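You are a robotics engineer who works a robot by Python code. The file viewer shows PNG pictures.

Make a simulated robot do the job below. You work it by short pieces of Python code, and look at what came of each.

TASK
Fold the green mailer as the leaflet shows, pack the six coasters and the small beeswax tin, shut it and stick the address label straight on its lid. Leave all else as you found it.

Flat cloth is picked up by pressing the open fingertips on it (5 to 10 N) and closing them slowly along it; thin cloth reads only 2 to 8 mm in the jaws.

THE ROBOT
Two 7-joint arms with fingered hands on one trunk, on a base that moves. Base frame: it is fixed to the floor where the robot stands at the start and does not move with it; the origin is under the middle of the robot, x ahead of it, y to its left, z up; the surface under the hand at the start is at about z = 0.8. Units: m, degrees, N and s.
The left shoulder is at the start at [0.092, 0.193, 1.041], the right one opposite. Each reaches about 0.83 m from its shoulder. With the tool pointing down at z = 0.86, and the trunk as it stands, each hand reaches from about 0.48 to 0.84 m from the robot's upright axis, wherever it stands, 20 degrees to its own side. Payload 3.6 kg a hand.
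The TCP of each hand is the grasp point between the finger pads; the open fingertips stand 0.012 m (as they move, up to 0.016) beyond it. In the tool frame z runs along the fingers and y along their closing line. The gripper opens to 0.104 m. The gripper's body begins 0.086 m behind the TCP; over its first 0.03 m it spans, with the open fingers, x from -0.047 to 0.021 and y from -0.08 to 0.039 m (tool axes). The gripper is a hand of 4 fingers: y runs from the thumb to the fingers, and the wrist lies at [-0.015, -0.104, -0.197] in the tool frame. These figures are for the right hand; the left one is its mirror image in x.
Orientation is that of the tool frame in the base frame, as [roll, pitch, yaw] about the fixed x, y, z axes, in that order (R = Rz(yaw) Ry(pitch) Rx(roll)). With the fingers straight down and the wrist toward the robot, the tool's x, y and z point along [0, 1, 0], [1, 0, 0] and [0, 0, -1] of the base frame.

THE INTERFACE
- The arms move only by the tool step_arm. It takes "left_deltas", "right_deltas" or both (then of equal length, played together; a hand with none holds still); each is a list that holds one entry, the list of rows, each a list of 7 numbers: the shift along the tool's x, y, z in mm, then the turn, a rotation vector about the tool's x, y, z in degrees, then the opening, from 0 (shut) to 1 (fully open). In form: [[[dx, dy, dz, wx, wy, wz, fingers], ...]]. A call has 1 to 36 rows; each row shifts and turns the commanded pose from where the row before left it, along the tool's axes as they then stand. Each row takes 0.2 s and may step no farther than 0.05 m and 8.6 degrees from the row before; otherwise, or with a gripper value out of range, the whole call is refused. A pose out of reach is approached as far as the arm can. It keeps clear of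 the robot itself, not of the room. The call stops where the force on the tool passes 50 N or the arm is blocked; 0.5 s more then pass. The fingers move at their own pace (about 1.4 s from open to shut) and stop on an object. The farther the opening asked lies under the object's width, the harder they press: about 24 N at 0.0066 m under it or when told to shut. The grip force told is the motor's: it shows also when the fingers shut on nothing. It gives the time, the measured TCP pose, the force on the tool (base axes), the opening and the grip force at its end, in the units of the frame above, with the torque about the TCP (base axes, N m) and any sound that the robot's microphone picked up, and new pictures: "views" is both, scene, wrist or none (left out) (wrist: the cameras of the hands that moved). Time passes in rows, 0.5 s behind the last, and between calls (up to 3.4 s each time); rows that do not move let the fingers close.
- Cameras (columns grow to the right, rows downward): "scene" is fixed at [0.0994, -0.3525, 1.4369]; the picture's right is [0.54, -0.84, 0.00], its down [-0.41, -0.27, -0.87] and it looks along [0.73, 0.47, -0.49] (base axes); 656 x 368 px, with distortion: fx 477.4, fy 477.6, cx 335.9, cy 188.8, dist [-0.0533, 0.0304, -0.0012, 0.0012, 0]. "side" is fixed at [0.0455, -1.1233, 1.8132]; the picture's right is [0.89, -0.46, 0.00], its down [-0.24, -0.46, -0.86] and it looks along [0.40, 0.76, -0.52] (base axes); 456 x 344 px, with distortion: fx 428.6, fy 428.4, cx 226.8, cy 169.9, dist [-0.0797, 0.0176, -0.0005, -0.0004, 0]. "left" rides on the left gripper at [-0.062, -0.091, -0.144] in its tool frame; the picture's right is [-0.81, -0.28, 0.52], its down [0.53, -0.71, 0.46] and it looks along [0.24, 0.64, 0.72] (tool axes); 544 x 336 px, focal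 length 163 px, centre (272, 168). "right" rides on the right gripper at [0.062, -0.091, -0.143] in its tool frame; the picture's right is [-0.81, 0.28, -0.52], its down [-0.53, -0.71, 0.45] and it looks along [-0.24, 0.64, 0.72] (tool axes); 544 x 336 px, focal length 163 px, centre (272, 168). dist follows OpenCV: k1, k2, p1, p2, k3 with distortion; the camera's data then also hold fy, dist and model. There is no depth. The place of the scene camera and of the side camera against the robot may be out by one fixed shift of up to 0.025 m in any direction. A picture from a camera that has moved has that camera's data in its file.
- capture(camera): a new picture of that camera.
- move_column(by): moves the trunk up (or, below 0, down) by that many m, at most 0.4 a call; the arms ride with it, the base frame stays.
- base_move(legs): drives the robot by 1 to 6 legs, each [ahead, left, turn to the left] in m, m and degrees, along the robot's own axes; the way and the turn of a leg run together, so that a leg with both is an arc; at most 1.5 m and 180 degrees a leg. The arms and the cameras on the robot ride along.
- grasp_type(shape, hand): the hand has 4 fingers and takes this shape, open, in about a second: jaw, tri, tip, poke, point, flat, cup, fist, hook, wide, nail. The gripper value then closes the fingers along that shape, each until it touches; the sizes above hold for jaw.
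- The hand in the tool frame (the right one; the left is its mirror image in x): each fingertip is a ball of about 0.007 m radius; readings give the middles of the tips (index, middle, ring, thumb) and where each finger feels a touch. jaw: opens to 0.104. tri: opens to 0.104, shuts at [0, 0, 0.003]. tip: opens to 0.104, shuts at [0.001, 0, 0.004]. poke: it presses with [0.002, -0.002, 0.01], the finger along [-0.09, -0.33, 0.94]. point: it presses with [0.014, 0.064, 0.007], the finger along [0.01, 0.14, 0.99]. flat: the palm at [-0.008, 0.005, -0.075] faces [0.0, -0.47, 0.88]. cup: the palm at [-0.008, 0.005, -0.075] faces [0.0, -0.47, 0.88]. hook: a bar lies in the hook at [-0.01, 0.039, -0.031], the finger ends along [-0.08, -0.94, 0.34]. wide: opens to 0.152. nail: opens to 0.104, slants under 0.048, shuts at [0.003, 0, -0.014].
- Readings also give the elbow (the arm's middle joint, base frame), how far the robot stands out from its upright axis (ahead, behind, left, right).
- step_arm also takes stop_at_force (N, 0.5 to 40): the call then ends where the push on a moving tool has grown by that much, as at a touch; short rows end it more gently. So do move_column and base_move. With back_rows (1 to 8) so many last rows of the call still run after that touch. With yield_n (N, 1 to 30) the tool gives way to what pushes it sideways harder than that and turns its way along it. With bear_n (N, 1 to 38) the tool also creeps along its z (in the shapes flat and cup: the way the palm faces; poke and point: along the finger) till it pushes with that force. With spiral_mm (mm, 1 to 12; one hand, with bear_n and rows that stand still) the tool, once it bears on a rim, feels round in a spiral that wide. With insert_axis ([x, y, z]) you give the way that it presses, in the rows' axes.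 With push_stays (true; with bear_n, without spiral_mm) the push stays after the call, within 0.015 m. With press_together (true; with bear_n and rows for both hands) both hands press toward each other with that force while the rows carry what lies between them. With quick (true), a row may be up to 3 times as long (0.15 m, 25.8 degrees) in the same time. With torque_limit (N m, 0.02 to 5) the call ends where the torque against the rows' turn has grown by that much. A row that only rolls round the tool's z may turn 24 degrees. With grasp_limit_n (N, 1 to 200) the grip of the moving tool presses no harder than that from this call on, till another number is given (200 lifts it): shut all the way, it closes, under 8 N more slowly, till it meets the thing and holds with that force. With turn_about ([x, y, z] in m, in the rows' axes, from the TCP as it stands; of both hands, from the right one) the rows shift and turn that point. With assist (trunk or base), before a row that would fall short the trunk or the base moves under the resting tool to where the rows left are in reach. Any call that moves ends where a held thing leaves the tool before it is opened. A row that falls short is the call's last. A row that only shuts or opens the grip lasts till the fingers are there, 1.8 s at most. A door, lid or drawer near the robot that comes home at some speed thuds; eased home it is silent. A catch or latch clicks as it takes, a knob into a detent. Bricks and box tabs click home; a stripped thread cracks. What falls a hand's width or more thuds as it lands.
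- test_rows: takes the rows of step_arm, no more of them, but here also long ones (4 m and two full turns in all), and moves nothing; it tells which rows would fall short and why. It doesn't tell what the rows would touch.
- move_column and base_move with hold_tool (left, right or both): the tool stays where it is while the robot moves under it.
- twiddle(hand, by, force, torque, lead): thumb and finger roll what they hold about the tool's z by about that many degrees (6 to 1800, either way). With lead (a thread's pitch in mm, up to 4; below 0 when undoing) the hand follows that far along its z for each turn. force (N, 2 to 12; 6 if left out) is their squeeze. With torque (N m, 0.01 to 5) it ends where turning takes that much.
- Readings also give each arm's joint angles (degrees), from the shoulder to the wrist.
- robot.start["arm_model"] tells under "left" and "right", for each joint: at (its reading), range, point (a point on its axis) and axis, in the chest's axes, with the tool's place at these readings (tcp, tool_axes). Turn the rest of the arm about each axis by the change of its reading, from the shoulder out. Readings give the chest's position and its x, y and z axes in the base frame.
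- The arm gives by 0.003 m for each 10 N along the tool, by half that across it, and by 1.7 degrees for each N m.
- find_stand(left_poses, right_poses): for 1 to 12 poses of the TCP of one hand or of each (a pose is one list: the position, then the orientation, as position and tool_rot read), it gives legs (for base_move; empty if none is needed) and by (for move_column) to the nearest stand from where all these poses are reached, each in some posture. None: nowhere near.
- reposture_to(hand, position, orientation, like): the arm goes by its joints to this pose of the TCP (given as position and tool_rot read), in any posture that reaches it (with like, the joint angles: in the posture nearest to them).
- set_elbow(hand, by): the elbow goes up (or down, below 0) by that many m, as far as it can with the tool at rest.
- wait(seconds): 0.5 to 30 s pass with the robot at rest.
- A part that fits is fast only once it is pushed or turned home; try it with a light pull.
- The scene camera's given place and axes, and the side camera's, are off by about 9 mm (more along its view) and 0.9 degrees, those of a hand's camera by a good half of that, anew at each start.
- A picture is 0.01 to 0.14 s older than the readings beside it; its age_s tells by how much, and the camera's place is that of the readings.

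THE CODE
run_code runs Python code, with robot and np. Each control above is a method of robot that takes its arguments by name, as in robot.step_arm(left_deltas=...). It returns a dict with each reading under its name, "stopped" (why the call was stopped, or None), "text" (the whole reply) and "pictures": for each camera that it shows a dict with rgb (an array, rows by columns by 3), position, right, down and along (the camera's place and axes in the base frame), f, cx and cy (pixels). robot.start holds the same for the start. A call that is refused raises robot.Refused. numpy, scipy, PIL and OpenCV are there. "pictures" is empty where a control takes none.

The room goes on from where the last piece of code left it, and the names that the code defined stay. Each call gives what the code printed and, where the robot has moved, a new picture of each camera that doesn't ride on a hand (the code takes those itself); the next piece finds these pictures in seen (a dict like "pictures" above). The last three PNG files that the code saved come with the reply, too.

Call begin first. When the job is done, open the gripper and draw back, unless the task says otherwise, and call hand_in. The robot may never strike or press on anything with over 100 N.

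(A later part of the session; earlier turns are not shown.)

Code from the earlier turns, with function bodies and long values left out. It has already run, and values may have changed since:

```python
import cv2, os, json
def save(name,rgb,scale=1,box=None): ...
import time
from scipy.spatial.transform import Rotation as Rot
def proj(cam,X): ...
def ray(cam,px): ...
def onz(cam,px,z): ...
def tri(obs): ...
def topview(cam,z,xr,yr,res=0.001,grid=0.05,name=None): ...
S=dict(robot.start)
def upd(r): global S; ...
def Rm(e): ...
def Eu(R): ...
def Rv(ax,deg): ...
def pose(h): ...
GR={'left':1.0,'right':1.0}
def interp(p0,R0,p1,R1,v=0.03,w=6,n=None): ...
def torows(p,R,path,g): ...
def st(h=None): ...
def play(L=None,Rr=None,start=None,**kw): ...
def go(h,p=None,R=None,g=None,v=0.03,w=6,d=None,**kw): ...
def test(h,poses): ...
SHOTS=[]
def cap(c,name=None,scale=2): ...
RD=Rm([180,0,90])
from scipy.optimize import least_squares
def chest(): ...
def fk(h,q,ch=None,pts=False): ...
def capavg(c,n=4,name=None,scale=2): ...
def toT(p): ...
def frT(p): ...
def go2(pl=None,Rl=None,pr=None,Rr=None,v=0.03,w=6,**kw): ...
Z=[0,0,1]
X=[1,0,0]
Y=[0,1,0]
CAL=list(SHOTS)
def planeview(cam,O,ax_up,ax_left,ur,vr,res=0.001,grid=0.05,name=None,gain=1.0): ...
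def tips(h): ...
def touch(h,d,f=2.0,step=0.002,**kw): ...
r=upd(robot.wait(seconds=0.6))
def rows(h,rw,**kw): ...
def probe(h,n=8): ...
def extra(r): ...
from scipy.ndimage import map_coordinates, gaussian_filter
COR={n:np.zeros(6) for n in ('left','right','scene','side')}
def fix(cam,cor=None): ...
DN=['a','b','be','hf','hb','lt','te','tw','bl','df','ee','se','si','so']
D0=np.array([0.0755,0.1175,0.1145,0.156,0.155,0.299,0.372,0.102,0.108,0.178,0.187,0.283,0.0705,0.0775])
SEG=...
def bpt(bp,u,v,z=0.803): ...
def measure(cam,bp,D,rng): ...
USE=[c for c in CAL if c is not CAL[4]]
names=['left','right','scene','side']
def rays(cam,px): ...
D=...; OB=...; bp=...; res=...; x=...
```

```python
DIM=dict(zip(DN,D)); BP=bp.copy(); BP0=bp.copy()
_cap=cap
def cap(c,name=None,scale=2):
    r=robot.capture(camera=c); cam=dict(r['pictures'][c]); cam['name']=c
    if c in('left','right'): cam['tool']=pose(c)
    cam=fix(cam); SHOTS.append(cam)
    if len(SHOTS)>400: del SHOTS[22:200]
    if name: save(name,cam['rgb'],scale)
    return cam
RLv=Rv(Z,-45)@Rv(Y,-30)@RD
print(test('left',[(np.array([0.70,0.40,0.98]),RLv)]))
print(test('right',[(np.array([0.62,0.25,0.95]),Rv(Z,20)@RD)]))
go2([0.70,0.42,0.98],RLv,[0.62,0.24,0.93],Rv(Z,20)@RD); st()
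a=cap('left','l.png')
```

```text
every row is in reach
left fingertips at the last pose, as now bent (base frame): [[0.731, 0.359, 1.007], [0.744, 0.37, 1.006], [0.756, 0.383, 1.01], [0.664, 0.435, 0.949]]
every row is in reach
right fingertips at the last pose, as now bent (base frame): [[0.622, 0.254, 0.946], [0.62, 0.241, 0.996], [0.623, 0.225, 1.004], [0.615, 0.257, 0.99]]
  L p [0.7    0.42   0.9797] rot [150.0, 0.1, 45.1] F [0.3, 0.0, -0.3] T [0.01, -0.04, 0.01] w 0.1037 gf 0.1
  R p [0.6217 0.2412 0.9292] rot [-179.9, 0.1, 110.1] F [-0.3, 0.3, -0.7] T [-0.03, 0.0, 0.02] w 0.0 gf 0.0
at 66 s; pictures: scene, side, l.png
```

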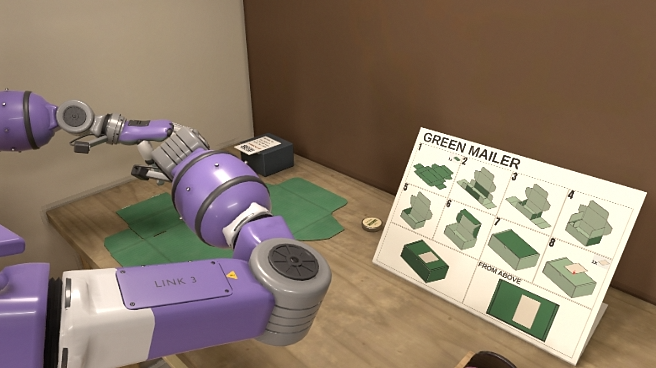

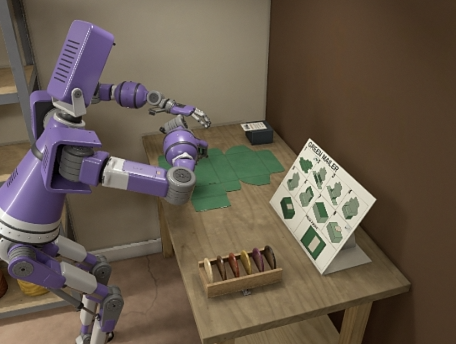

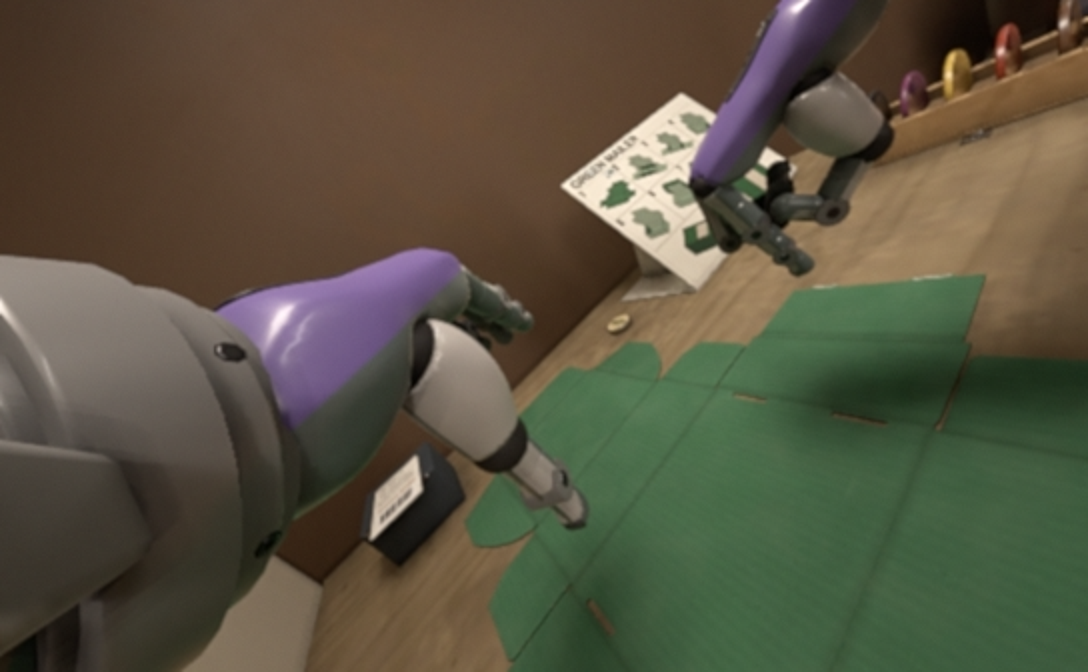

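```python
def grip(h,g,n=1,**kw):
    return rows(h,[[0,0,0,0,0,0,g]]*n,**kw)
def shape(h,s):
    r=upd(robot.grasp_type(shape=s,hand=h)); GR[h]=1.0; extra(r); return r
go('right',[0.62,0.28,0.93],Rv(Z,5)@RD)
PROF={}
def prof(key):
    a=capavg('left',2); p,R=pose('right')
    im=planeview(a,p,-R[:,2],R[:,1],(-0.025,0.135),(-0.09,0.12),res=0.0004,grid=0.02,gain=1.6)
    for t in S['right_fingertips']:
        cv2.circle(im,(int((0.12-t[1])/0.0004),int((0.135+t[2])/0.0004)),int(0.007/0.0004),(255,0,0),1)
    cv2.putText(im,str(key),(250,390),0,0.6,(255,255,255),2)
    PROF[key]=(im,np.array(S['right_fingertips']),S['right_gripper_width']); print(key,S['right_fingertips'],S['right_gripper_width'])
    return im
ims=[prof('poke')]
shape('right','point'); grip('right',1.0,3); ims.append(prof('point'))
shape('right','nail')
for g in (1.0,0.6,0.45,0.25,0.0):
    grip('right',g,3); ims.append(prof(('nail',g)))
shape('right','jaw')
for g in (1.0,0.6,0.3,0.0):
    grip('right',g,3); ims.append(prof(('jaw',g)))
shape('right','flat'); grip('right',1.0,3); ims.append(prof('flat'))
save('a.png',np.vstack([np.hstack(ims[:3]),np.hstack(ims[3:6])]))
save('b.png',np.vstack([np.hstack(ims[6:9]),np.hstack(ims[9:12])]))
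```

```text
poke [[0.0023, 0.0006, 0.0037], [-0.0082, -0.0045, -0.0471], [-0.0256, -0.0073, -0.0547], [0.007, -0.003, -0.041]] 0.0
point [[0.0146, 0.0634, -0.0004], [-0.0093, -0.0068, -0.0567], [-0.0247, -0.0103, -0.0629], [0.0181, 0.0311, -0.0268]] 0.0
('nail', 1.0) [[0.0002, 0.0544, 0.0031], [-0.0094, -0.0041, -0.0471], [-0.0245, -0.0075, -0.0551], [0.0, -0.059, 0.0007]] 0.0938
('nail', 0.6) [[0.0001, 0.0384, -0.0037], [-0.0094, -0.0041, -0.0471], [-0.0245, -0.0075, -0.0551], [-0.0003, -0.0378, -0.0041]] 0.0624
('nail', 0.45) [[0.0007, 0.0297, -0.0135], [-0.0094, -0.0041, -0.0471], [-0.0245, -0.0075, -0.0551], [0.0007, -0.0308, -0.0155]] 0.0466
('nail', 0.25) [[0.0021, 0.0199, -0.0137], [-0.0094, -0.0041, -0.0471], [-0.0245, -0.0075, -0.0551], [0.0023, -0.0211, -0.0147]] 0.026
('nail', 0.0) [[0.0047, 0.0027, -0.0145], [-0.0089, -0.0036, -0.0496], [-0.0252, -0.0072, -0.0583], [0.0023, -0.0065, -0.0143]] 0.0001
('jaw', 1.0) [[0.0065, 0.0575, 0.0026], [-0.0107, 0.0589, 0.004], [-0.0287, 0.059, 0.0004], [0.0007, -0.0597, 0.002]] 0.1037
('jaw', 0.6) [[0.0065, 0.0377, 0.0038], [-0.012, 0.039, 0.004], [-0.0287, 0.0391, -0.0005], [0.0006, -0.0387, 0.0026]] 0.0616
('jaw', 0.3) [[0.0052, 0.0227, 0.0043], [-0.0119, 0.0227, 0.004], [-0.028, 0.0237, 0.0003], [-0.0001, -0.0227, 0.0028]] 0.0313
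('jaw', 0.0) [[0.0067, 0.0031, 0.0041], [-0.0106, 0.0035, 0.0025], [-0.0278, 0.0041, 0.0003], [-0.0005, 0.0003, 0.0014]] 0.0002
flat [[0.0117, 0.0965, -0.0245], [-0.0117, 0.1065, -0.019], [-0.0332, 0.0968, -0.0229], [0.0396, 0.0555, -0.047]] 0.0958
at 87 s; pictures: scene, side, a.png, b.png
```

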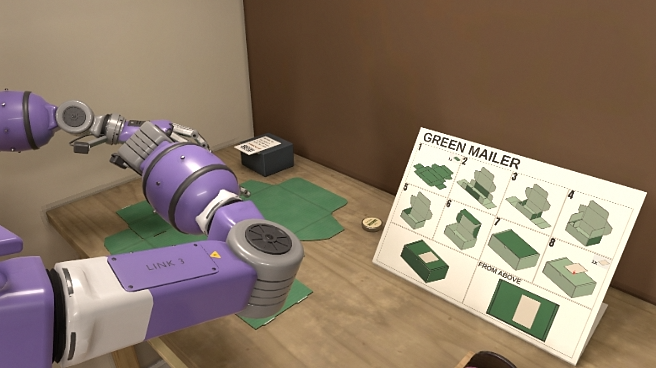

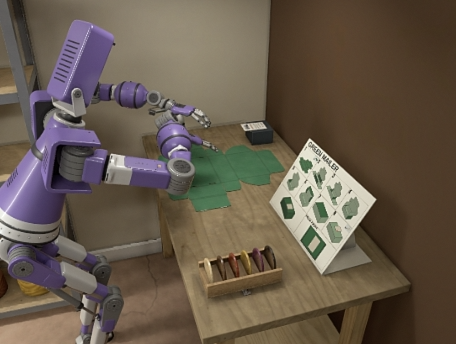

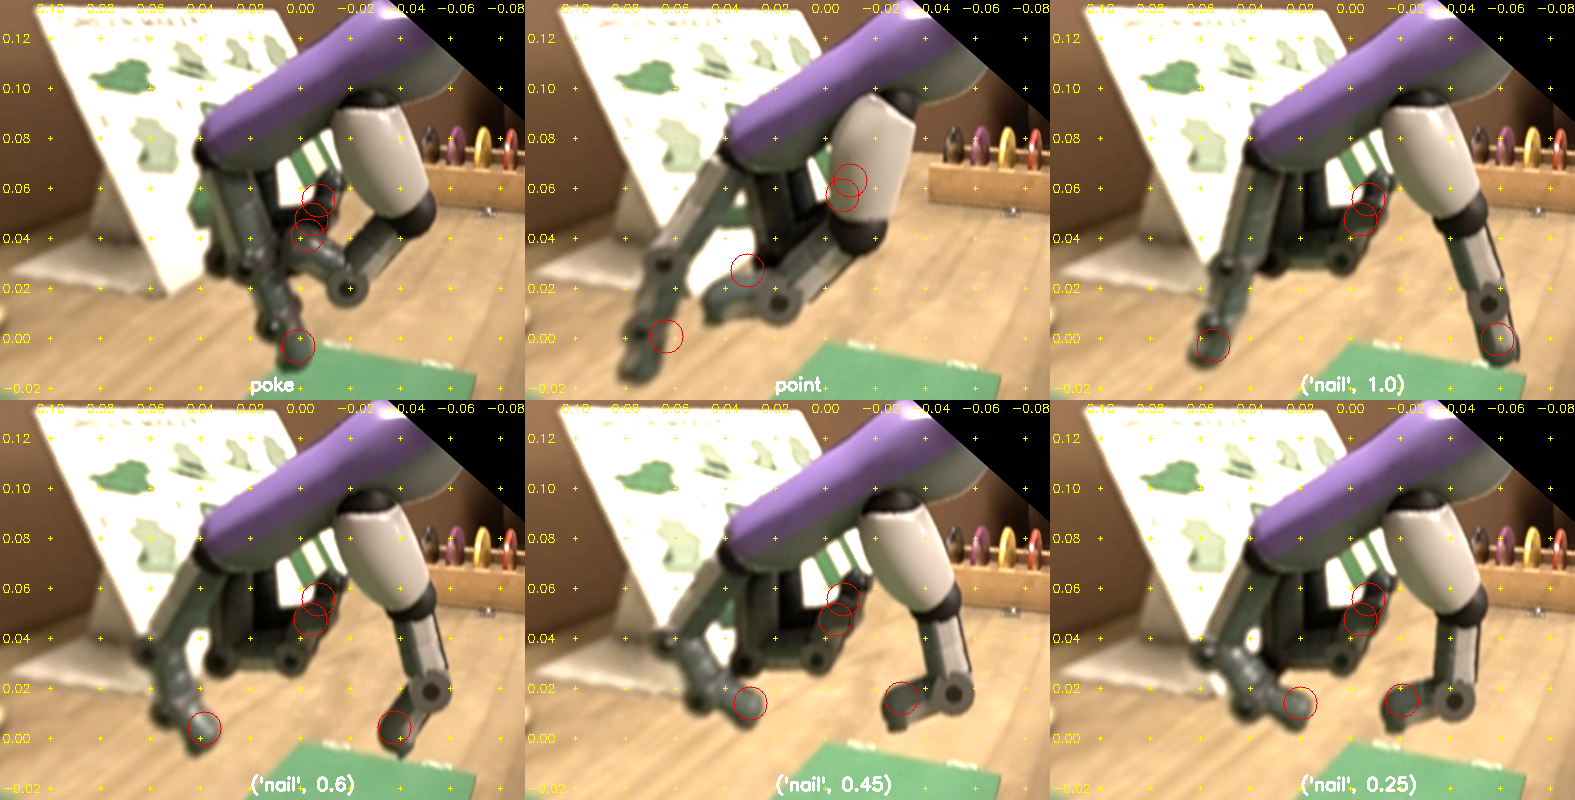

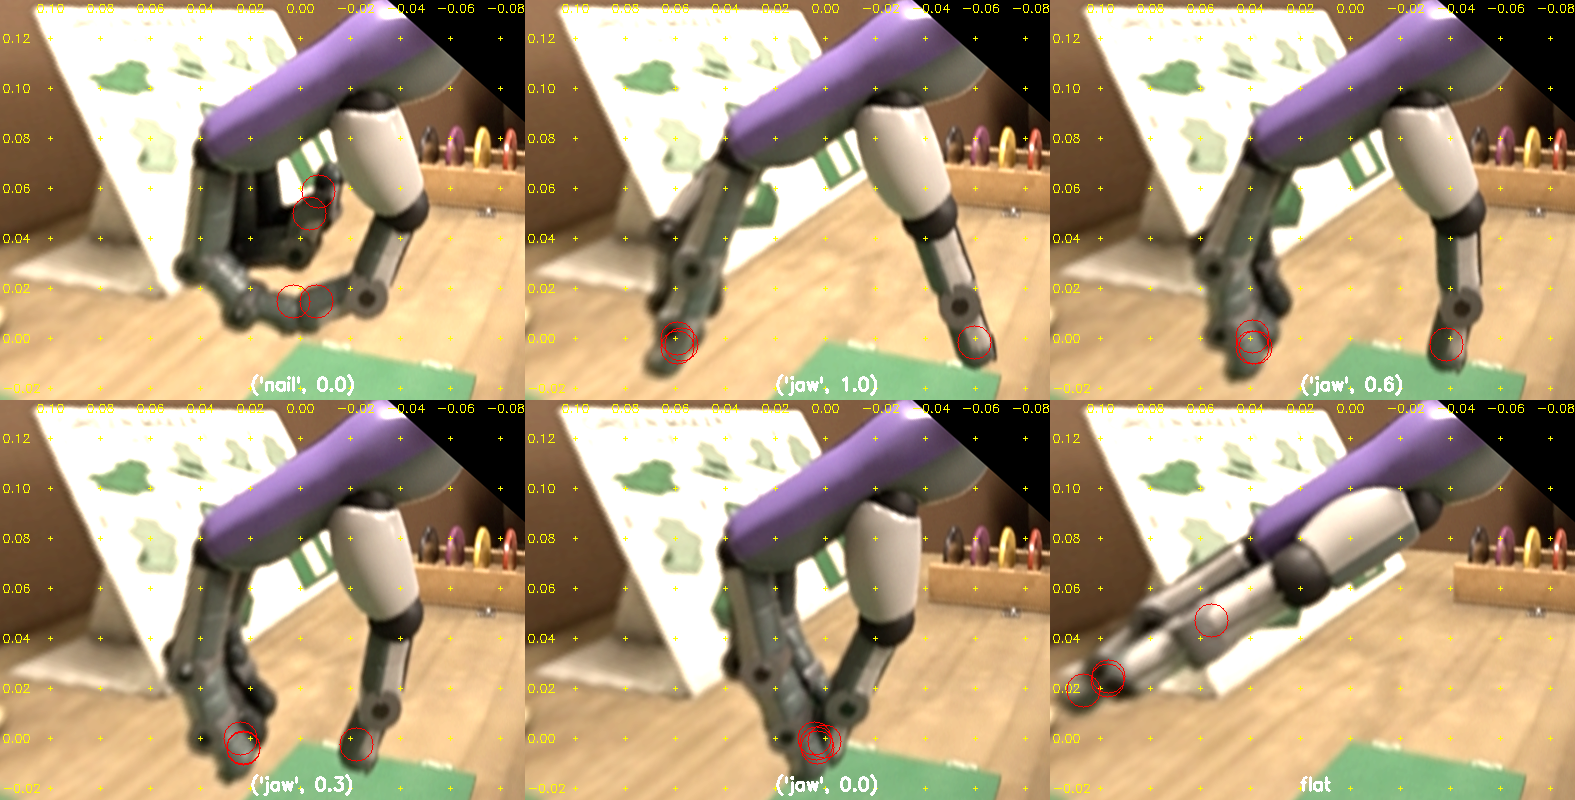

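```python
CMD={h:pose(h) for h in ('left','right')}
def sync(h=None):
    for k in ([h] if h else ['left','right']): CMD[k]=pose(k)
def BF(u,v,z=0.0): return np.array([BP[0]+np.cos(BP[2])*u-np.sin(BP[2])*v,BP[1]+np.sin(BP[2])*u+np.cos(BP[2])*v,0.8+z])
def RBx(): return Rv(Z,np.degrees(BP[2]))
def toB(p): return (np.asarray(p)-[BP[0],BP[1],0.8])@RBx()
def dB(u,v,z): return RBx()@np.array([u,v,z],float)
def ori(yaw=0,tilt=0,roll=0): return RBx()@Rv(Z,yaw)@Rv(Y,-tilt)@Rv(X,roll)@RD
def play(L=None,Rr=None,**kw):
    paths={k:v for k,v in (('left',L),('right',Rr)) if v is not None}
    n=max(len(v) for v in paths.values()); rw={}
    for h in paths:
        paths[h]=list(paths[h])+[paths[h][-1]]*(n-len(paths[h]))
        rw[h]=torows(*CMD[h],paths[h],GR[h])
    for i in range(0,n,36):
        r=upd(robot.step_arm(**{h+'_deltas':[rw[h][i:i+36]] for h in rw},**kw))
        for h in rw:
            GR[h]=rw[h][i:i+36][-1][6]; CMD[h]=tuple(paths[h][i:i+36][-1][:2])
            if r['stopped'] or 'bear_n' in kw or 'yield_n' in kw: sync(h)
        extra(r)
        if r['stopped']: break
    return r
def go(h,p=None,R=None,g=None,v=0.03,w=6,d=None,hold=0,**kw):
    p0,R0=CMD[h]
    p=p0.copy() if p is None else np.asarray(p,float)
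    if d is not None: p=p+np.asarray(d,float)
    R=R0 if R is None else R
    if g is not None: GR[h]=g
    pa=interp(p0,R0,p,R,v,w); pa+=[pa[-1]]*hold
    return play(**{('L' if h=='left' else 'Rr'):pa},**kw)
def go2(pl=None,Rl=None,pr=None,Rr=None,v=0.03,w=6,**kw):
    a=CMD['left']; b=CMD['right']
    pl=a[0] if pl is None else np.asarray(pl,float); pr=b[0] if pr is None else np.asarray(pr,float)
    Rl=a[1] if Rl is None else Rl; Rr=b[1] if Rr is None else Rr
    n=max(len(interp(*a,pl,Rl,v,w)),len(interp(*b,pr,Rr,v,w)))
    return play(L=interp(*a,pl,Rl,n=n),Rr=interp(*b,pr,Rr,n=n),**kw)
def st(h=None):
    for hh in ([h] if h else ['left','right']):
        p,R=pose(hh); F=S.get(hh+'_mean force',S[hh+'_wrist_force'])
        print(' ',hh[0].upper(),'B',toB(p),'err mm',(toB(p)-toB(CMD[hh][0])).round(4)*1000,'deg %.1f'%np.degrees(Rot.from_matrix(R.T@CMD[hh][1]).magnitude()),'F_B',(np.array(F)@RBx()).round(1),'w',S[hh+'_gripper_width'],'gf',S[hh+'_finger_force'],'touch',S.get(hh+'_touch'))
def upd(r):
    for k in list(S):
        if 'mean force' in k or k.endswith('_touch'): del S[k]
    for k,v in r.items():
        if k!='pictures': S[k]=v
    return r
def extra(r):
    known=set(robot.start.keys())
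    e={k:v for k,v in r.items() if k not in known and 'joints allow' not in k and not k.startswith('stopped') and 'mean force' not in k and not k.endswith('_touch')}
    if r.get('stopped'): print('  STOPPED:',r['stopped'][:140])
    if e: print('  extra:',e)
def test(h,poses):
    r=robot.test_rows(**{h+'_deltas':[torows(*CMD[h],poses,GR[h])]})
    return r['text'].split('\n'+h+' fingertips')[0]
def arm(h): print(' ',h,'q',S[h+'_joint angles'],'elbowT',toT(S[h+'_elbow']).round(3))
def grip(h,g,n=2,**kw): return go(h,g=g,hold=n-1,**kw)
shape('right','nail')
go('right',BF(-0.12,-0.12,0.12),ori(10))
print(test('left',[(BF(0.0,0.06,0.10),ori(-70)),(BF(0.0,0.06,0.014),ori(-70))]))
go('left',BF(0.0,0.06,0.10),ori(-70),g=0.7); st(); arm('left'); arm('right')
r=robot.test_rows(left_deltas=[[[0,0,0,0,0,0,0.7]]]); print(r['text']); print(tips('left'))
```

```text
every row is in reach
  L B [-0.0017  0.0603  0.101 ] err mm [-1.7  0.3  1. ] deg 0.2 F_B [0.5 0.1 0.7] w 0.0741 gf 0.0 touch None
  R B [-0.1194 -0.1185  0.1205] err mm [0.6 1.5 0.5] deg 0.2 F_B [-0.   0.2 -0.5] w 0.0918 gf 0.0 touch None
  left q [112.2, 40.7, -87.3, 64.2, 119.2, -67.5, -65.5] elbowT [0.297 0.69  1.125]
  right q [98.3, 18.7, -76.9, 121.0, 37.2, -107.6, 87.8] elbowT [0.44  0.064 1.049]
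every row is in reach
left fingertips at the last pose, as now bent (base frame): [[0.689, 0.39, 0.897], [0.706, 0.393, 0.897], [0.722, 0.394, 0.901], [0.681, 0.478, 0.898]]
[[0.6877 0.3909 0.8974]
 [0.7045 0.3936 0.8962]
 [0.7205 0.3951 0.9016]
 [0.6807 0.4786 0.8976]]
at 92 s; pictures: scene, side
```

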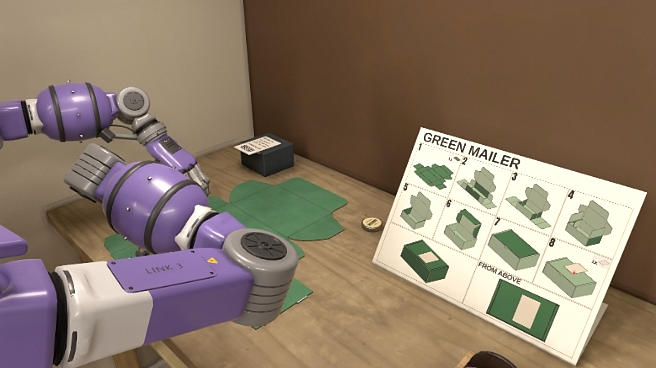

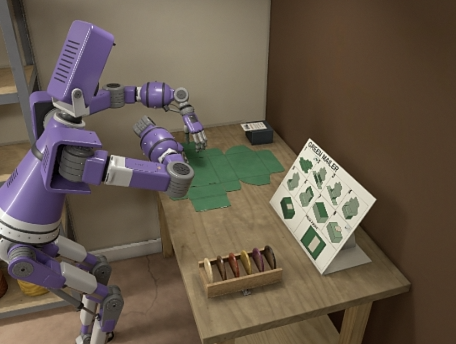

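```python
import re
def _tt(h,d):
    t=robot.test_rows(**{h+'_deltas':[[[*d,0,0,0,GR[h]]]]})['text']
    return np.array(json.loads(re.search(r'fingertips at the last pose.*?: (\[\[.*?\]\])',t).group(1)))
def sync(h=None):
    for k in ([h] if h else ['left','right']):
        try:
            t0=_tt(k,[0,0,0]); ex=(_tt(k,[1000,0,0])-t0).mean(0); ez=(_tt(k,[0,0,-1000])-t0).mean(0)*-1
            U,_,Vt=np.linalg.svd(np.stack([ex,np.cross(ez,ex),ez],1)); R=U@Vt
            p=(t0-np.array(S[k+'_fingertips'])@R.T).mean(0)
            CMD[k]=(p,R)
        except Exception as e:
            print('sync failed',e); CMD[k]=pose(k)
t=time.time(); old=dict(CMD); sync(); print(time.time()-t)
for h in old: print(h,(CMD[h][0]-old[h][0])*1000,np.degrees(Rot.from_matrix(CMD[h][1].T@old[h][1]).as_rotvec()))
st()
go('left',BF(0.0,0.06,0.022),ori(-70))
r=go('left',d=[0,0,-0.015],v=0.001,stop_at_force=6); upd(robot.wait(seconds=0.6)); st('left')
a=cap('left','l.png'); b=cap('right','r.png')
```

```text
4.064743757247925
left [-0.4439 -0.2116  1.098 ] [-0.047   0.0394 -0.0556]
right [ 0.9182  0.9441 -1.3171] [0.0886 0.1497 0.0634]
  L B [-0.0017  0.0603  0.101 ] err mm [-1.3  0.6 -0.1] deg 0.3 F_B [0.5 0.1 0.7] w 0.0741 gf 0.0 touch None
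  R B [-0.1194 -0.1185  0.1205] err mm [-0.1  0.4  1.8] deg 0.2 F_B [-0.   0.2 -0.5] w 0.0918 gf 0.0 touch None
  STOPPED: stopped in row 12 (left hand): the force on the tool changed by as much as was asked; the commanded pose now lies on the row's line, as far 
  L B [0.0004 0.0602 0.0156] err mm [0.9 0.  1.8] deg 0.3 F_B [-0.6  0.4  1.9] w 0.0712 gf 0.0 touch [None, [0.0078, 0.0443, 0.0123], None, None]
at 101 s; pictures: scene, side, l.png, r.png
```

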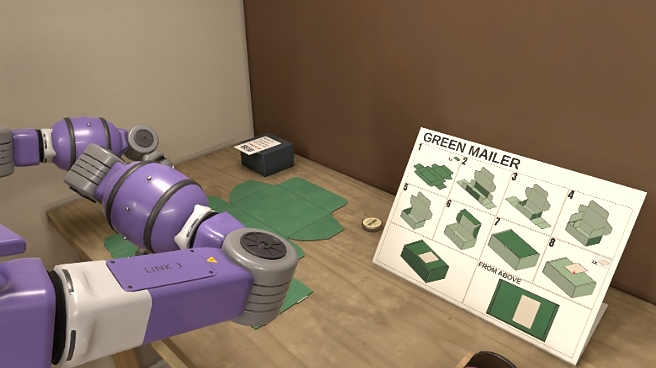

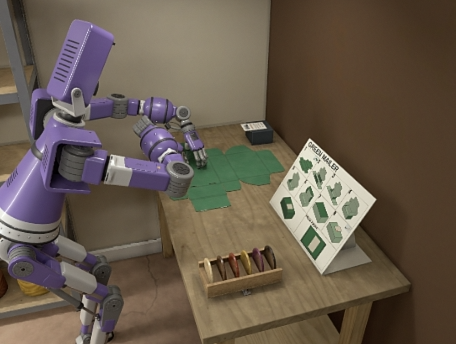

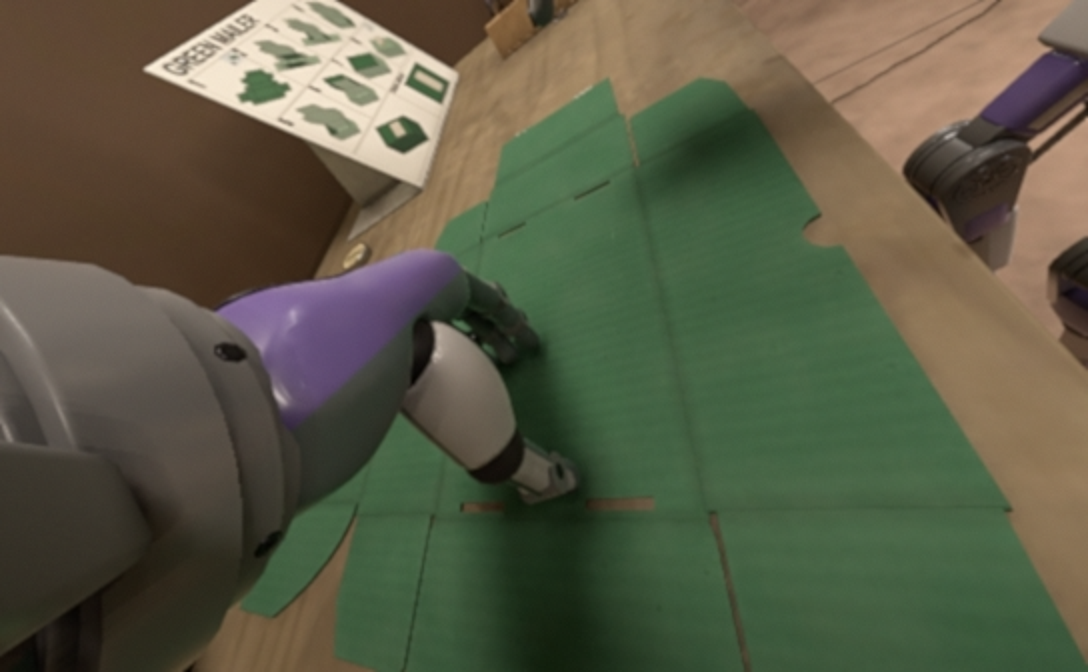

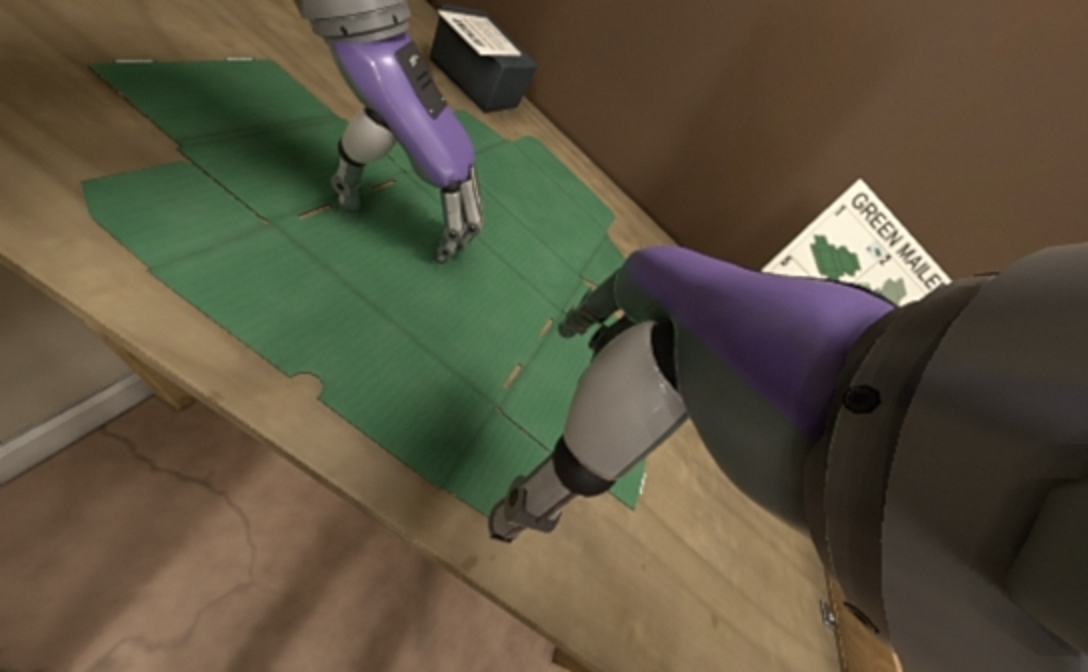

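```python
go('left',d=[0,0,-0.004],v=0.001,hold=3); st('left')
grip('right',0.45,3); print(S['right_fingertips'])
def at(pt,R,off): return np.asarray(pt)-R@np.asarray(off,float)
THN=np.array([0.0007,-0.024,-0.007])
R=ori(0,7)
tgt=at(BF(-0.168,-0.07,0.012),R,THN)
print(test('right',[(tgt,R)]))
go('right',tgt+[0,0,0.03],R); go('right',tgt,R,v=0.01,hold=2); st('right'); arm('right')
def creep(h,d,fmax,n=15,fdir=None,verbose=True):
    d=np.asarray(d,float); fd=-d/np.linalg.norm(d) if fdir is None else np.asarray(fdir)
    for i in range(n):
        go(h,d=d,hold=3)
        f=np.array(S[h+'_mean force'])@fd
        if verbose or f>fmax or i==n-1: st(h)
        if f>fmax: return True
    return False
go('right',d=[0,0,-0.006],v=0.003)
creep('right',[0,0,-0.001],1.5,12)
a=cap('left','l.png'); b=cap('right','r.png')
```

```text
L B [0.0009 0.0598 0.0153] err mm [ 1.3 -0.3  5.5] deg 0.4 F_B [-0.5 -0.6  7.3] w 0.0745 gf 0.0 touch [None, [0.0091, 0.0431, 0.0121], None, [-0.0047, -0.0505, 0.0109]]
[[0.0009, 0.0317, -0.0137], [-0.0088, -0.0041, -0.0471], [-0.0249, -0.0067, -0.055], [0.0011, -0.0308, -0.0139]]
every row is in reach
  R B [-0.1453 -0.0713  0.0072] err mm [-2.  -0.6 -0.8] deg 0.4 F_B [ 0.1 -0.3 -0. ] w 0.045 gf 0.0 touch None
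  right q [87.7, 6.4, -92.7, 107.4, 15.7, -107.6, 103.3] elbowT [0.408 0.128 0.989]
  R B [-0.1443 -0.0705  0.0017] err mm [-1.   0.2  0.7] deg 0.4 F_B [-0.1 -0.  -0.2] w 0.045 gf 0.0 touch None
  R B [-0.144  -0.0714  0.0009] err mm [-0.6 -0.7  0.9] deg 0.4 F_B [ 0.1  0.  -0.1] w 0.045 gf 0.0 touch None
  R B [-0.1436 -0.0712 -0.0003] err mm [-0.3 -0.5  0.7] deg 0.4 F_B [ 0.3 -0.3  0.1] w 0.045 gf 0.0 touch None
  R B [-0.1446 -0.0711 -0.0006] err mm [-1.3 -0.4  1.4] deg 0.4 F_B [ 0.2 -0.2 -0.2] w 0.045 gf 0.1 touch None
  R B [-0.1438 -0.071  -0.0014] err mm [-0.5 -0.3  1.6] deg 0.4 F_B [ 0.1 -0.   0.1] w 0.045 gf 0.2 touch None
  R B [-0.1444 -0.0718 -0.0031] err mm [-1.1 -1.1  0.9] deg 0.3 F_B [0.4 0.4 0.9] w 0.0468 gf 0.2 touch [None, None, None, [-0.0035, -0.0338, -0.0059]]
  R B [-0.1443 -0.0719 -0.0033] err mm [-0.9 -1.2  1.7] deg 0.5 F_B [ 0.4 -0.6  3.6] w 0.0468 gf 0.1 touch [None, None, None, [-0.0031, -0.034, -0.0073]]
at 117 s; pictures: scene, side, l.png, r.png
```

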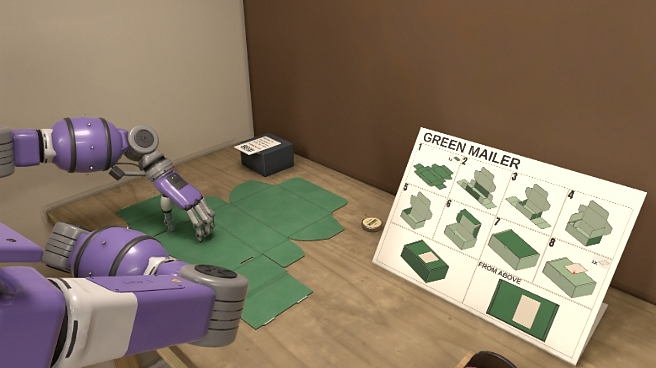

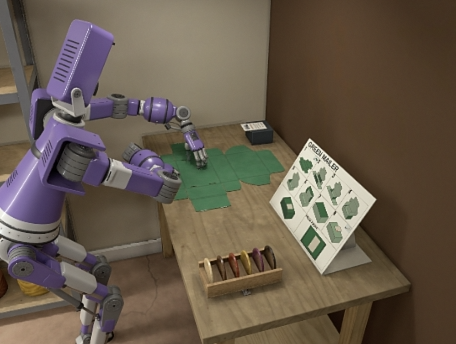

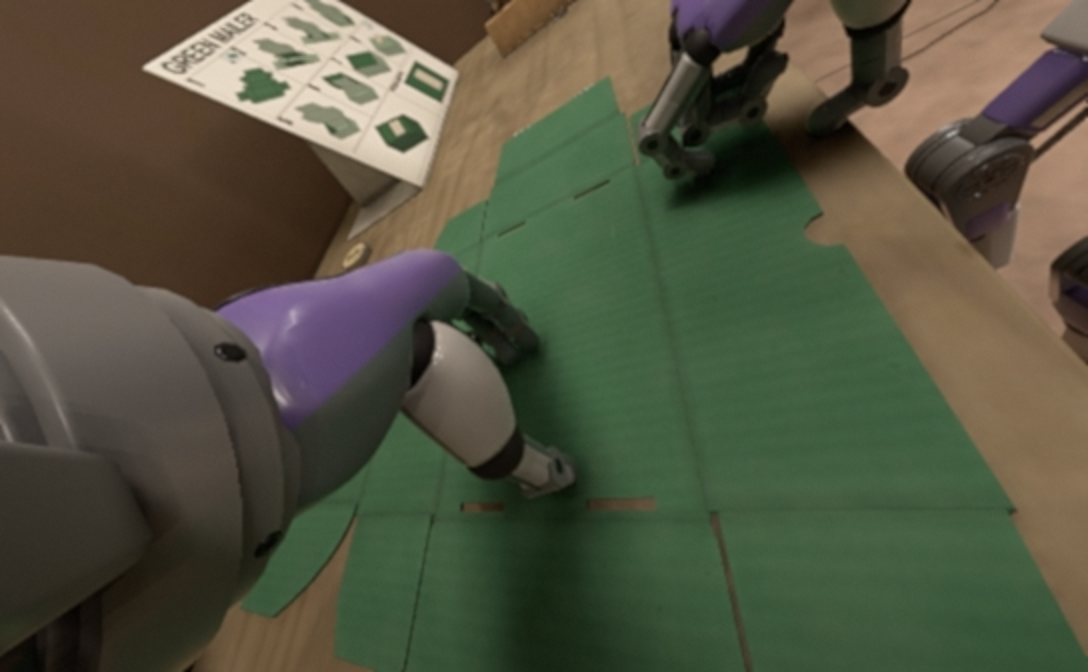

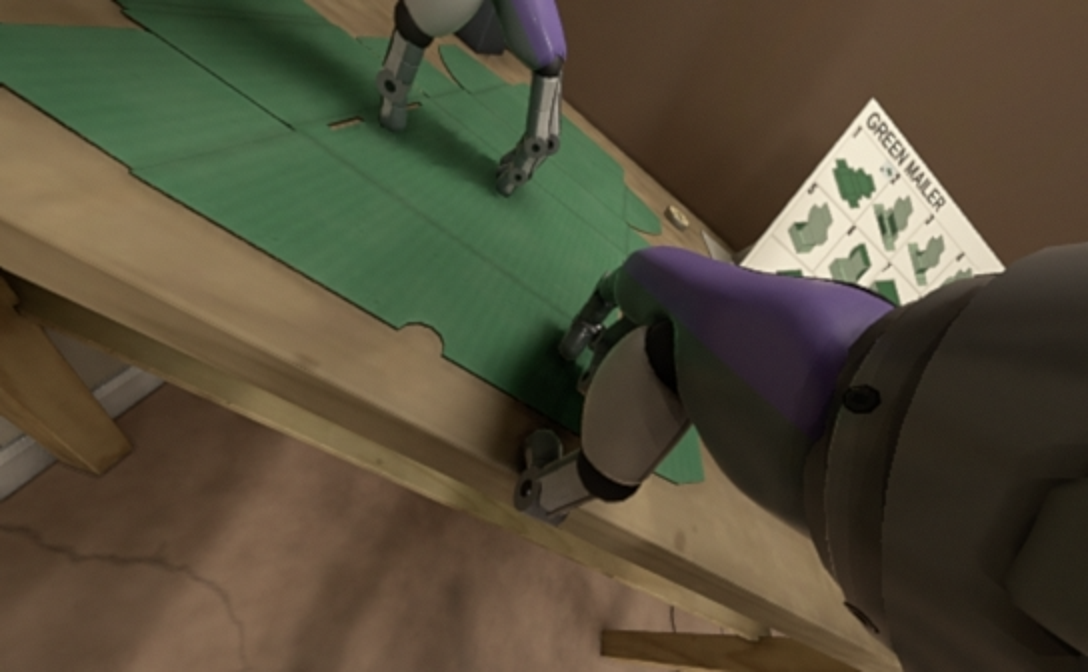

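```python
go('right',d=[0,0,0.0005],hold=1)
go('right',d=dB(0.007,0,0),v=0.002,hold=3); st('right')
for i in range(7):
    go('right',d=dB(0.002,0,0),v=0.001,hold=3); st('right')
    if (np.array(S['right_mean force'])@RBx())[0]<-6: break
st('left')
a=cap('left'); b=cap('right'); save('l.png',a['rgb'],5,(310,0,470,130)); save('r.png',b['rgb'],5,(200,140,360,290))
```

```text
R B [-0.1386 -0.0709 -0.0039] err mm [-2.2 -0.2  0.6] deg 0.5 F_B [-1.1  0.3  2. ] w 0.0464 gf 0.0 touch [None, None, None, [-0.0031, -0.034, -0.007]]
  R B [-0.135  -0.0707 -0.003 ] err mm [-0.7  0.   1.5] deg 0.5 F_B [-0.9  0.1  2.2] w 0.0469 gf 0.1 touch [None, None, None, [-0.0032, -0.0343, -0.0065]]
  R B [-0.1333 -0.0711 -0.0021] err mm [-1.  -0.4  2.4] deg 0.5 F_B [-0.9 -0.1  1.9] w 0.0469 gf 0.1 touch [None, None, None, [-0.0025, -0.0339, -0.0066]]
  R B [-0.1318 -0.0712 -0.0027] err mm [-1.5 -0.5  1.8] deg 0.5 F_B [-0.9 -0.5  2.3] w 0.0465 gf 0.1 touch [None, None, None, [-0.0032, -0.0342, -0.0064]]
  R B [-0.1306 -0.0709 -0.0021] err mm [-2.3 -0.2  2.4] deg 0.4 F_B [-1.3 -0.2  2.2] w 0.0477 gf 0.0 touch [None, None, None, [-0.0026, -0.031, -0.0067]]
  R B [-0.1298 -0.0713 -0.0028] err mm [-3.5 -0.6  1.7] deg 0.4 F_B [-3.7 -0.7  2.2] w 0.0469 gf 0.0 touch [None, None, None, [-0.0015, -0.0296, -0.0074]]
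  R B [-0.1268 -0.0706 -0.0033] err mm [-2.5  0.1  1.2] deg 0.5 F_B [-4.  -0.8  2.2] w 0.0469 gf 0.1 touch [None, None, None, [-0.002, -0.0297, -0.0068]]
  R B [-0.1244 -0.0712 -0.0038] err mm [-2.  -0.5  0.7] deg 0.5 F_B [-4.4 -1.8  2.9] w 0.0469 gf 0.0 touch [None, None, None, [-0.002, -0.0294, -0.0072]]
  L B [0.0016 0.0596 0.0156] err mm [ 2.  -0.6  5.8] deg 0.3 F_B [1.2 0.2 6.7] w 0.0715 gf 0.3 touch [[-0.0102, 0.0457, 0.0109], [0.0071, 0.0432, 0.011], None, [-0.003, -0.0485, 0.0113]]
at 127 s; pictures: scene, side, l.png, r.png
```

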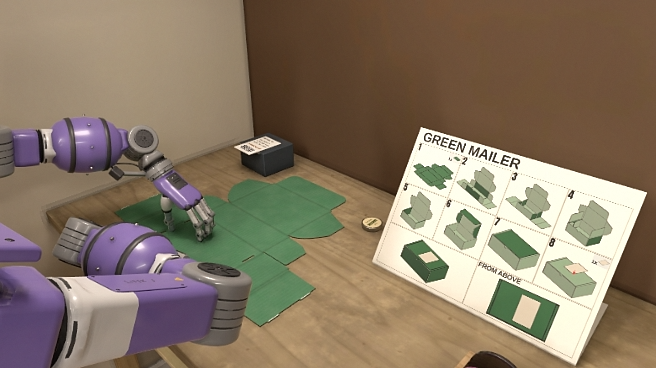

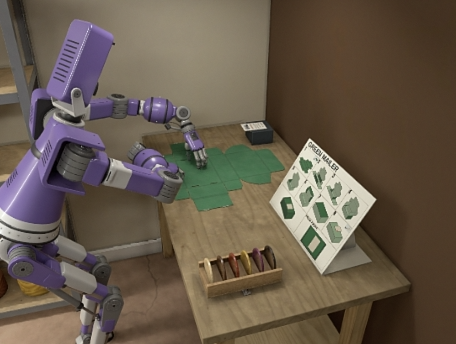

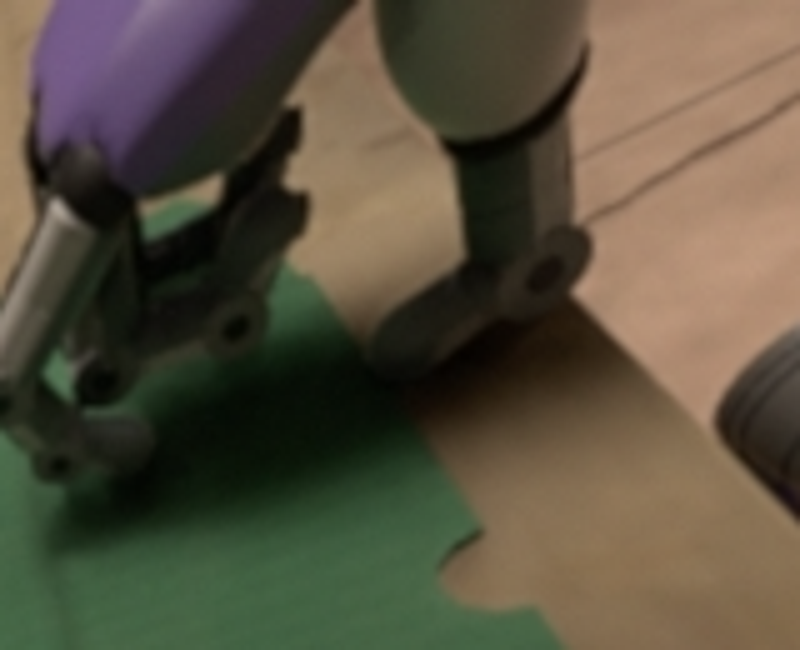

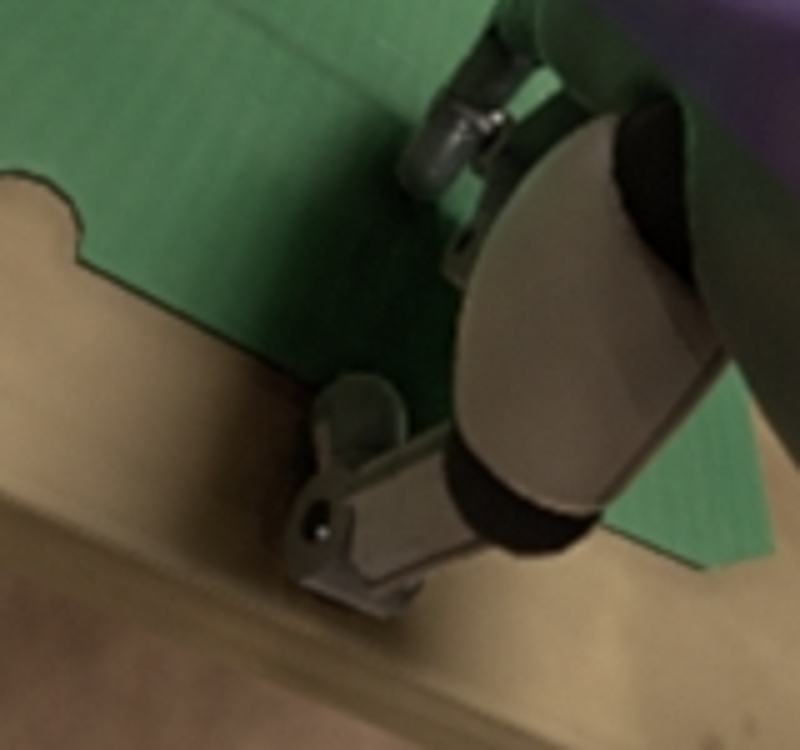

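```python
for i in range(4):
    go('right',d=dB(0.0003,0,0.002),v=0.001,hold=3); st('right')
a=cap('left'); b=cap('right'); save('l.png',a['rgb'],4,(310,0,544,280)); save('r.png',b['rgb'],3,(0,0,360,290))
```

```text
R B [-0.124  -0.0712 -0.0009] err mm [-2.  -0.5  1.6] deg 0.4 F_B [-2.8 -0.8 -0.5] w 0.0464 gf 0.1 touch [None, None, None, [-0.0021, -0.0256, -0.0065]]
  R B [-0.1219 -0.0716 -0.0014] err mm [-0.2 -0.9 -0.9] deg 0.4 F_B [-1.8 -1.2  0.2] w 0.047 gf 0.1 touch [None, None, None, [-0.0019, -0.0256, -0.0055]]
  R B [-0.1217 -0.0716  0.0014] err mm [-0.3 -0.9 -0.1] deg 0.3 F_B [-2.5 -0.7 -0.7] w 0.0469 gf 0.1 touch [None, None, None, [-0.0019, -0.0262, -0.006]]
  R B [-0.1209 -0.0717  0.0045] err mm [ 0.2 -1.   1. ] deg 0.4 F_B [-0.3  0.2  0.2] w 0.0469 gf 0.0 touch None
at 133 s; pictures: scene, side, l.png, r.png
```

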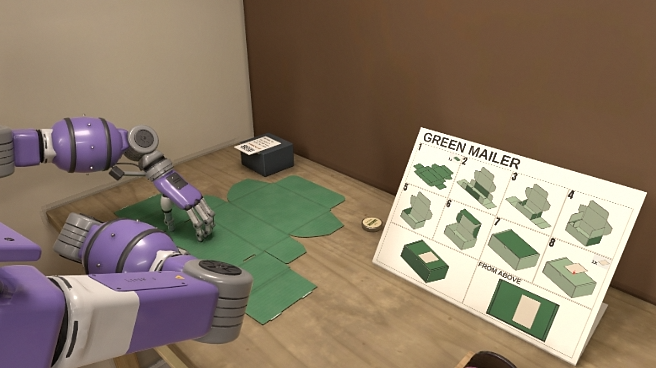

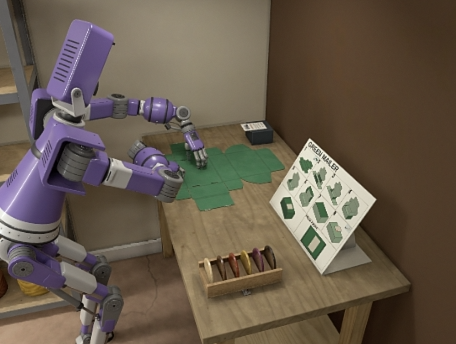

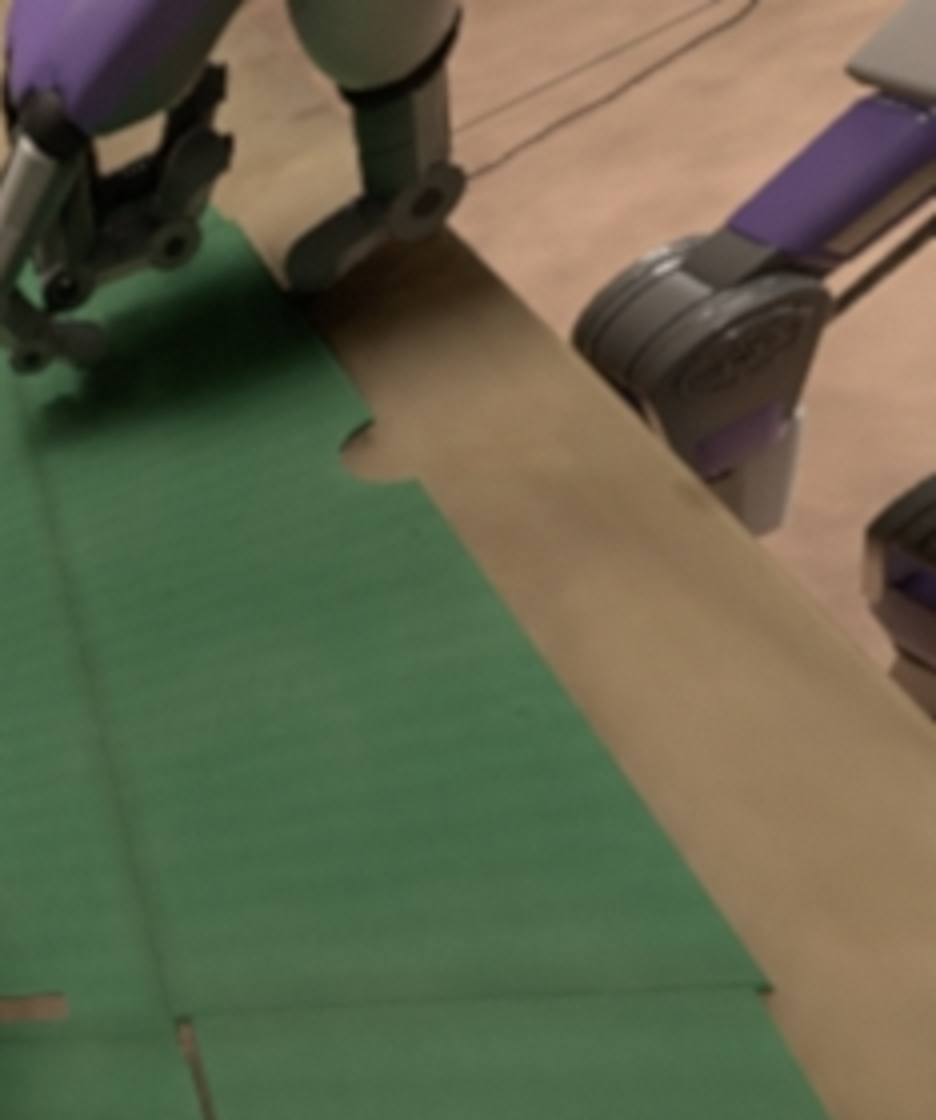

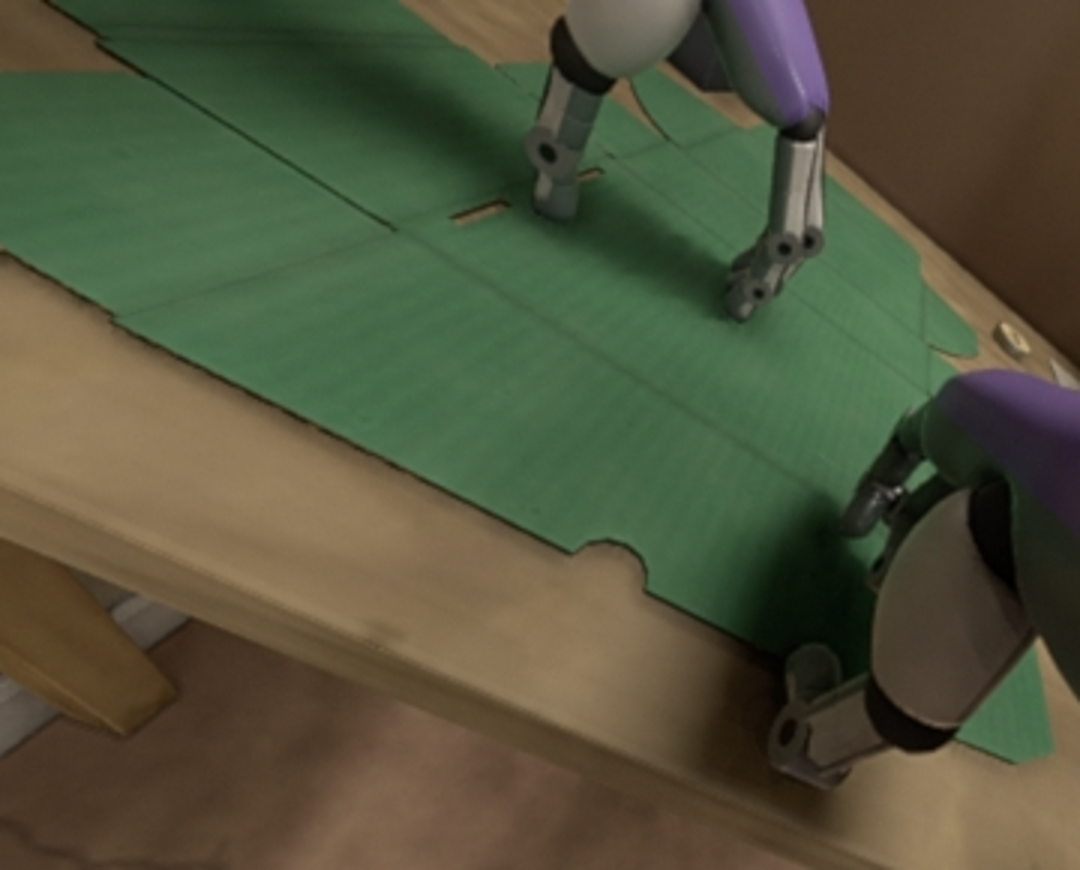

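```python
go('right',d=dB(-0.01,0,0.05))
acc=0;wt=0
ur=(-0.17,0.39); vr=(-0.30,0.02); res=0.0004
us=np.arange(ur[1],ur[0],-res); vs=np.arange(vr[1],vr[0],-res); U,V=np.meshgrid(us,vs,indexing='ij')
for cam in [CAL[i] for i in (1,13,15,17,19,14,16,18,20)]:
    c=fix(cam)
    for sgn in (1,-1):
        Pw=bpt(BP0,U,sgn*V); uv=proj(c,Pw).astype(np.float32)
        im=cv2.remap(np.asarray(c['rgb']).astype(np.float32),uv[...,0],uv[...,1],cv2.INTER_CUBIC)
        ok=(uv[...,0]>2)&(uv[...,0]<541)&(uv[...,1]>2)&(uv[...,1]<333)
        ok&=((uv[...,0]<235)|(uv[...,1]<115)) if cam['name']=='right' else ((uv[...,0]>305)|(uv[...,1]<115))
        d=c['position']-Pw; w=ok*(d[...,2]/((d*d).sum(-1))**1.5)**3
        acc=acc+im*w[...,None]; wt=wt+w
FUS=np.clip(acc/(wt[...,None]+1e-9)*1.5,0,255).astype(np.uint8)
im=FUS.copy()
for x in np.arange(-0.16,0.39,0.02):
    r=int(round((ur[1]-x)/res)); cv2.putText(im,'%.2f'%x,(2,r+4),0,0.4,(255,255,0),1)
    for y in np.arange(-0.28,0.02,0.02): cv2.drawMarker(im,(int(round((vr[1]-y)/res)),r),(255,255,0),0,5,1)
for y in np.arange(-0.28,0.02,0.02): cv2.putText(im,'%.2f'%-y,(int(round((vr[1]-y)/res))-14,12),0,0.4,(255,255,0),1)
save('a.png',im)
```

```text
at 134 s; pictures: scene, side, a.png
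```

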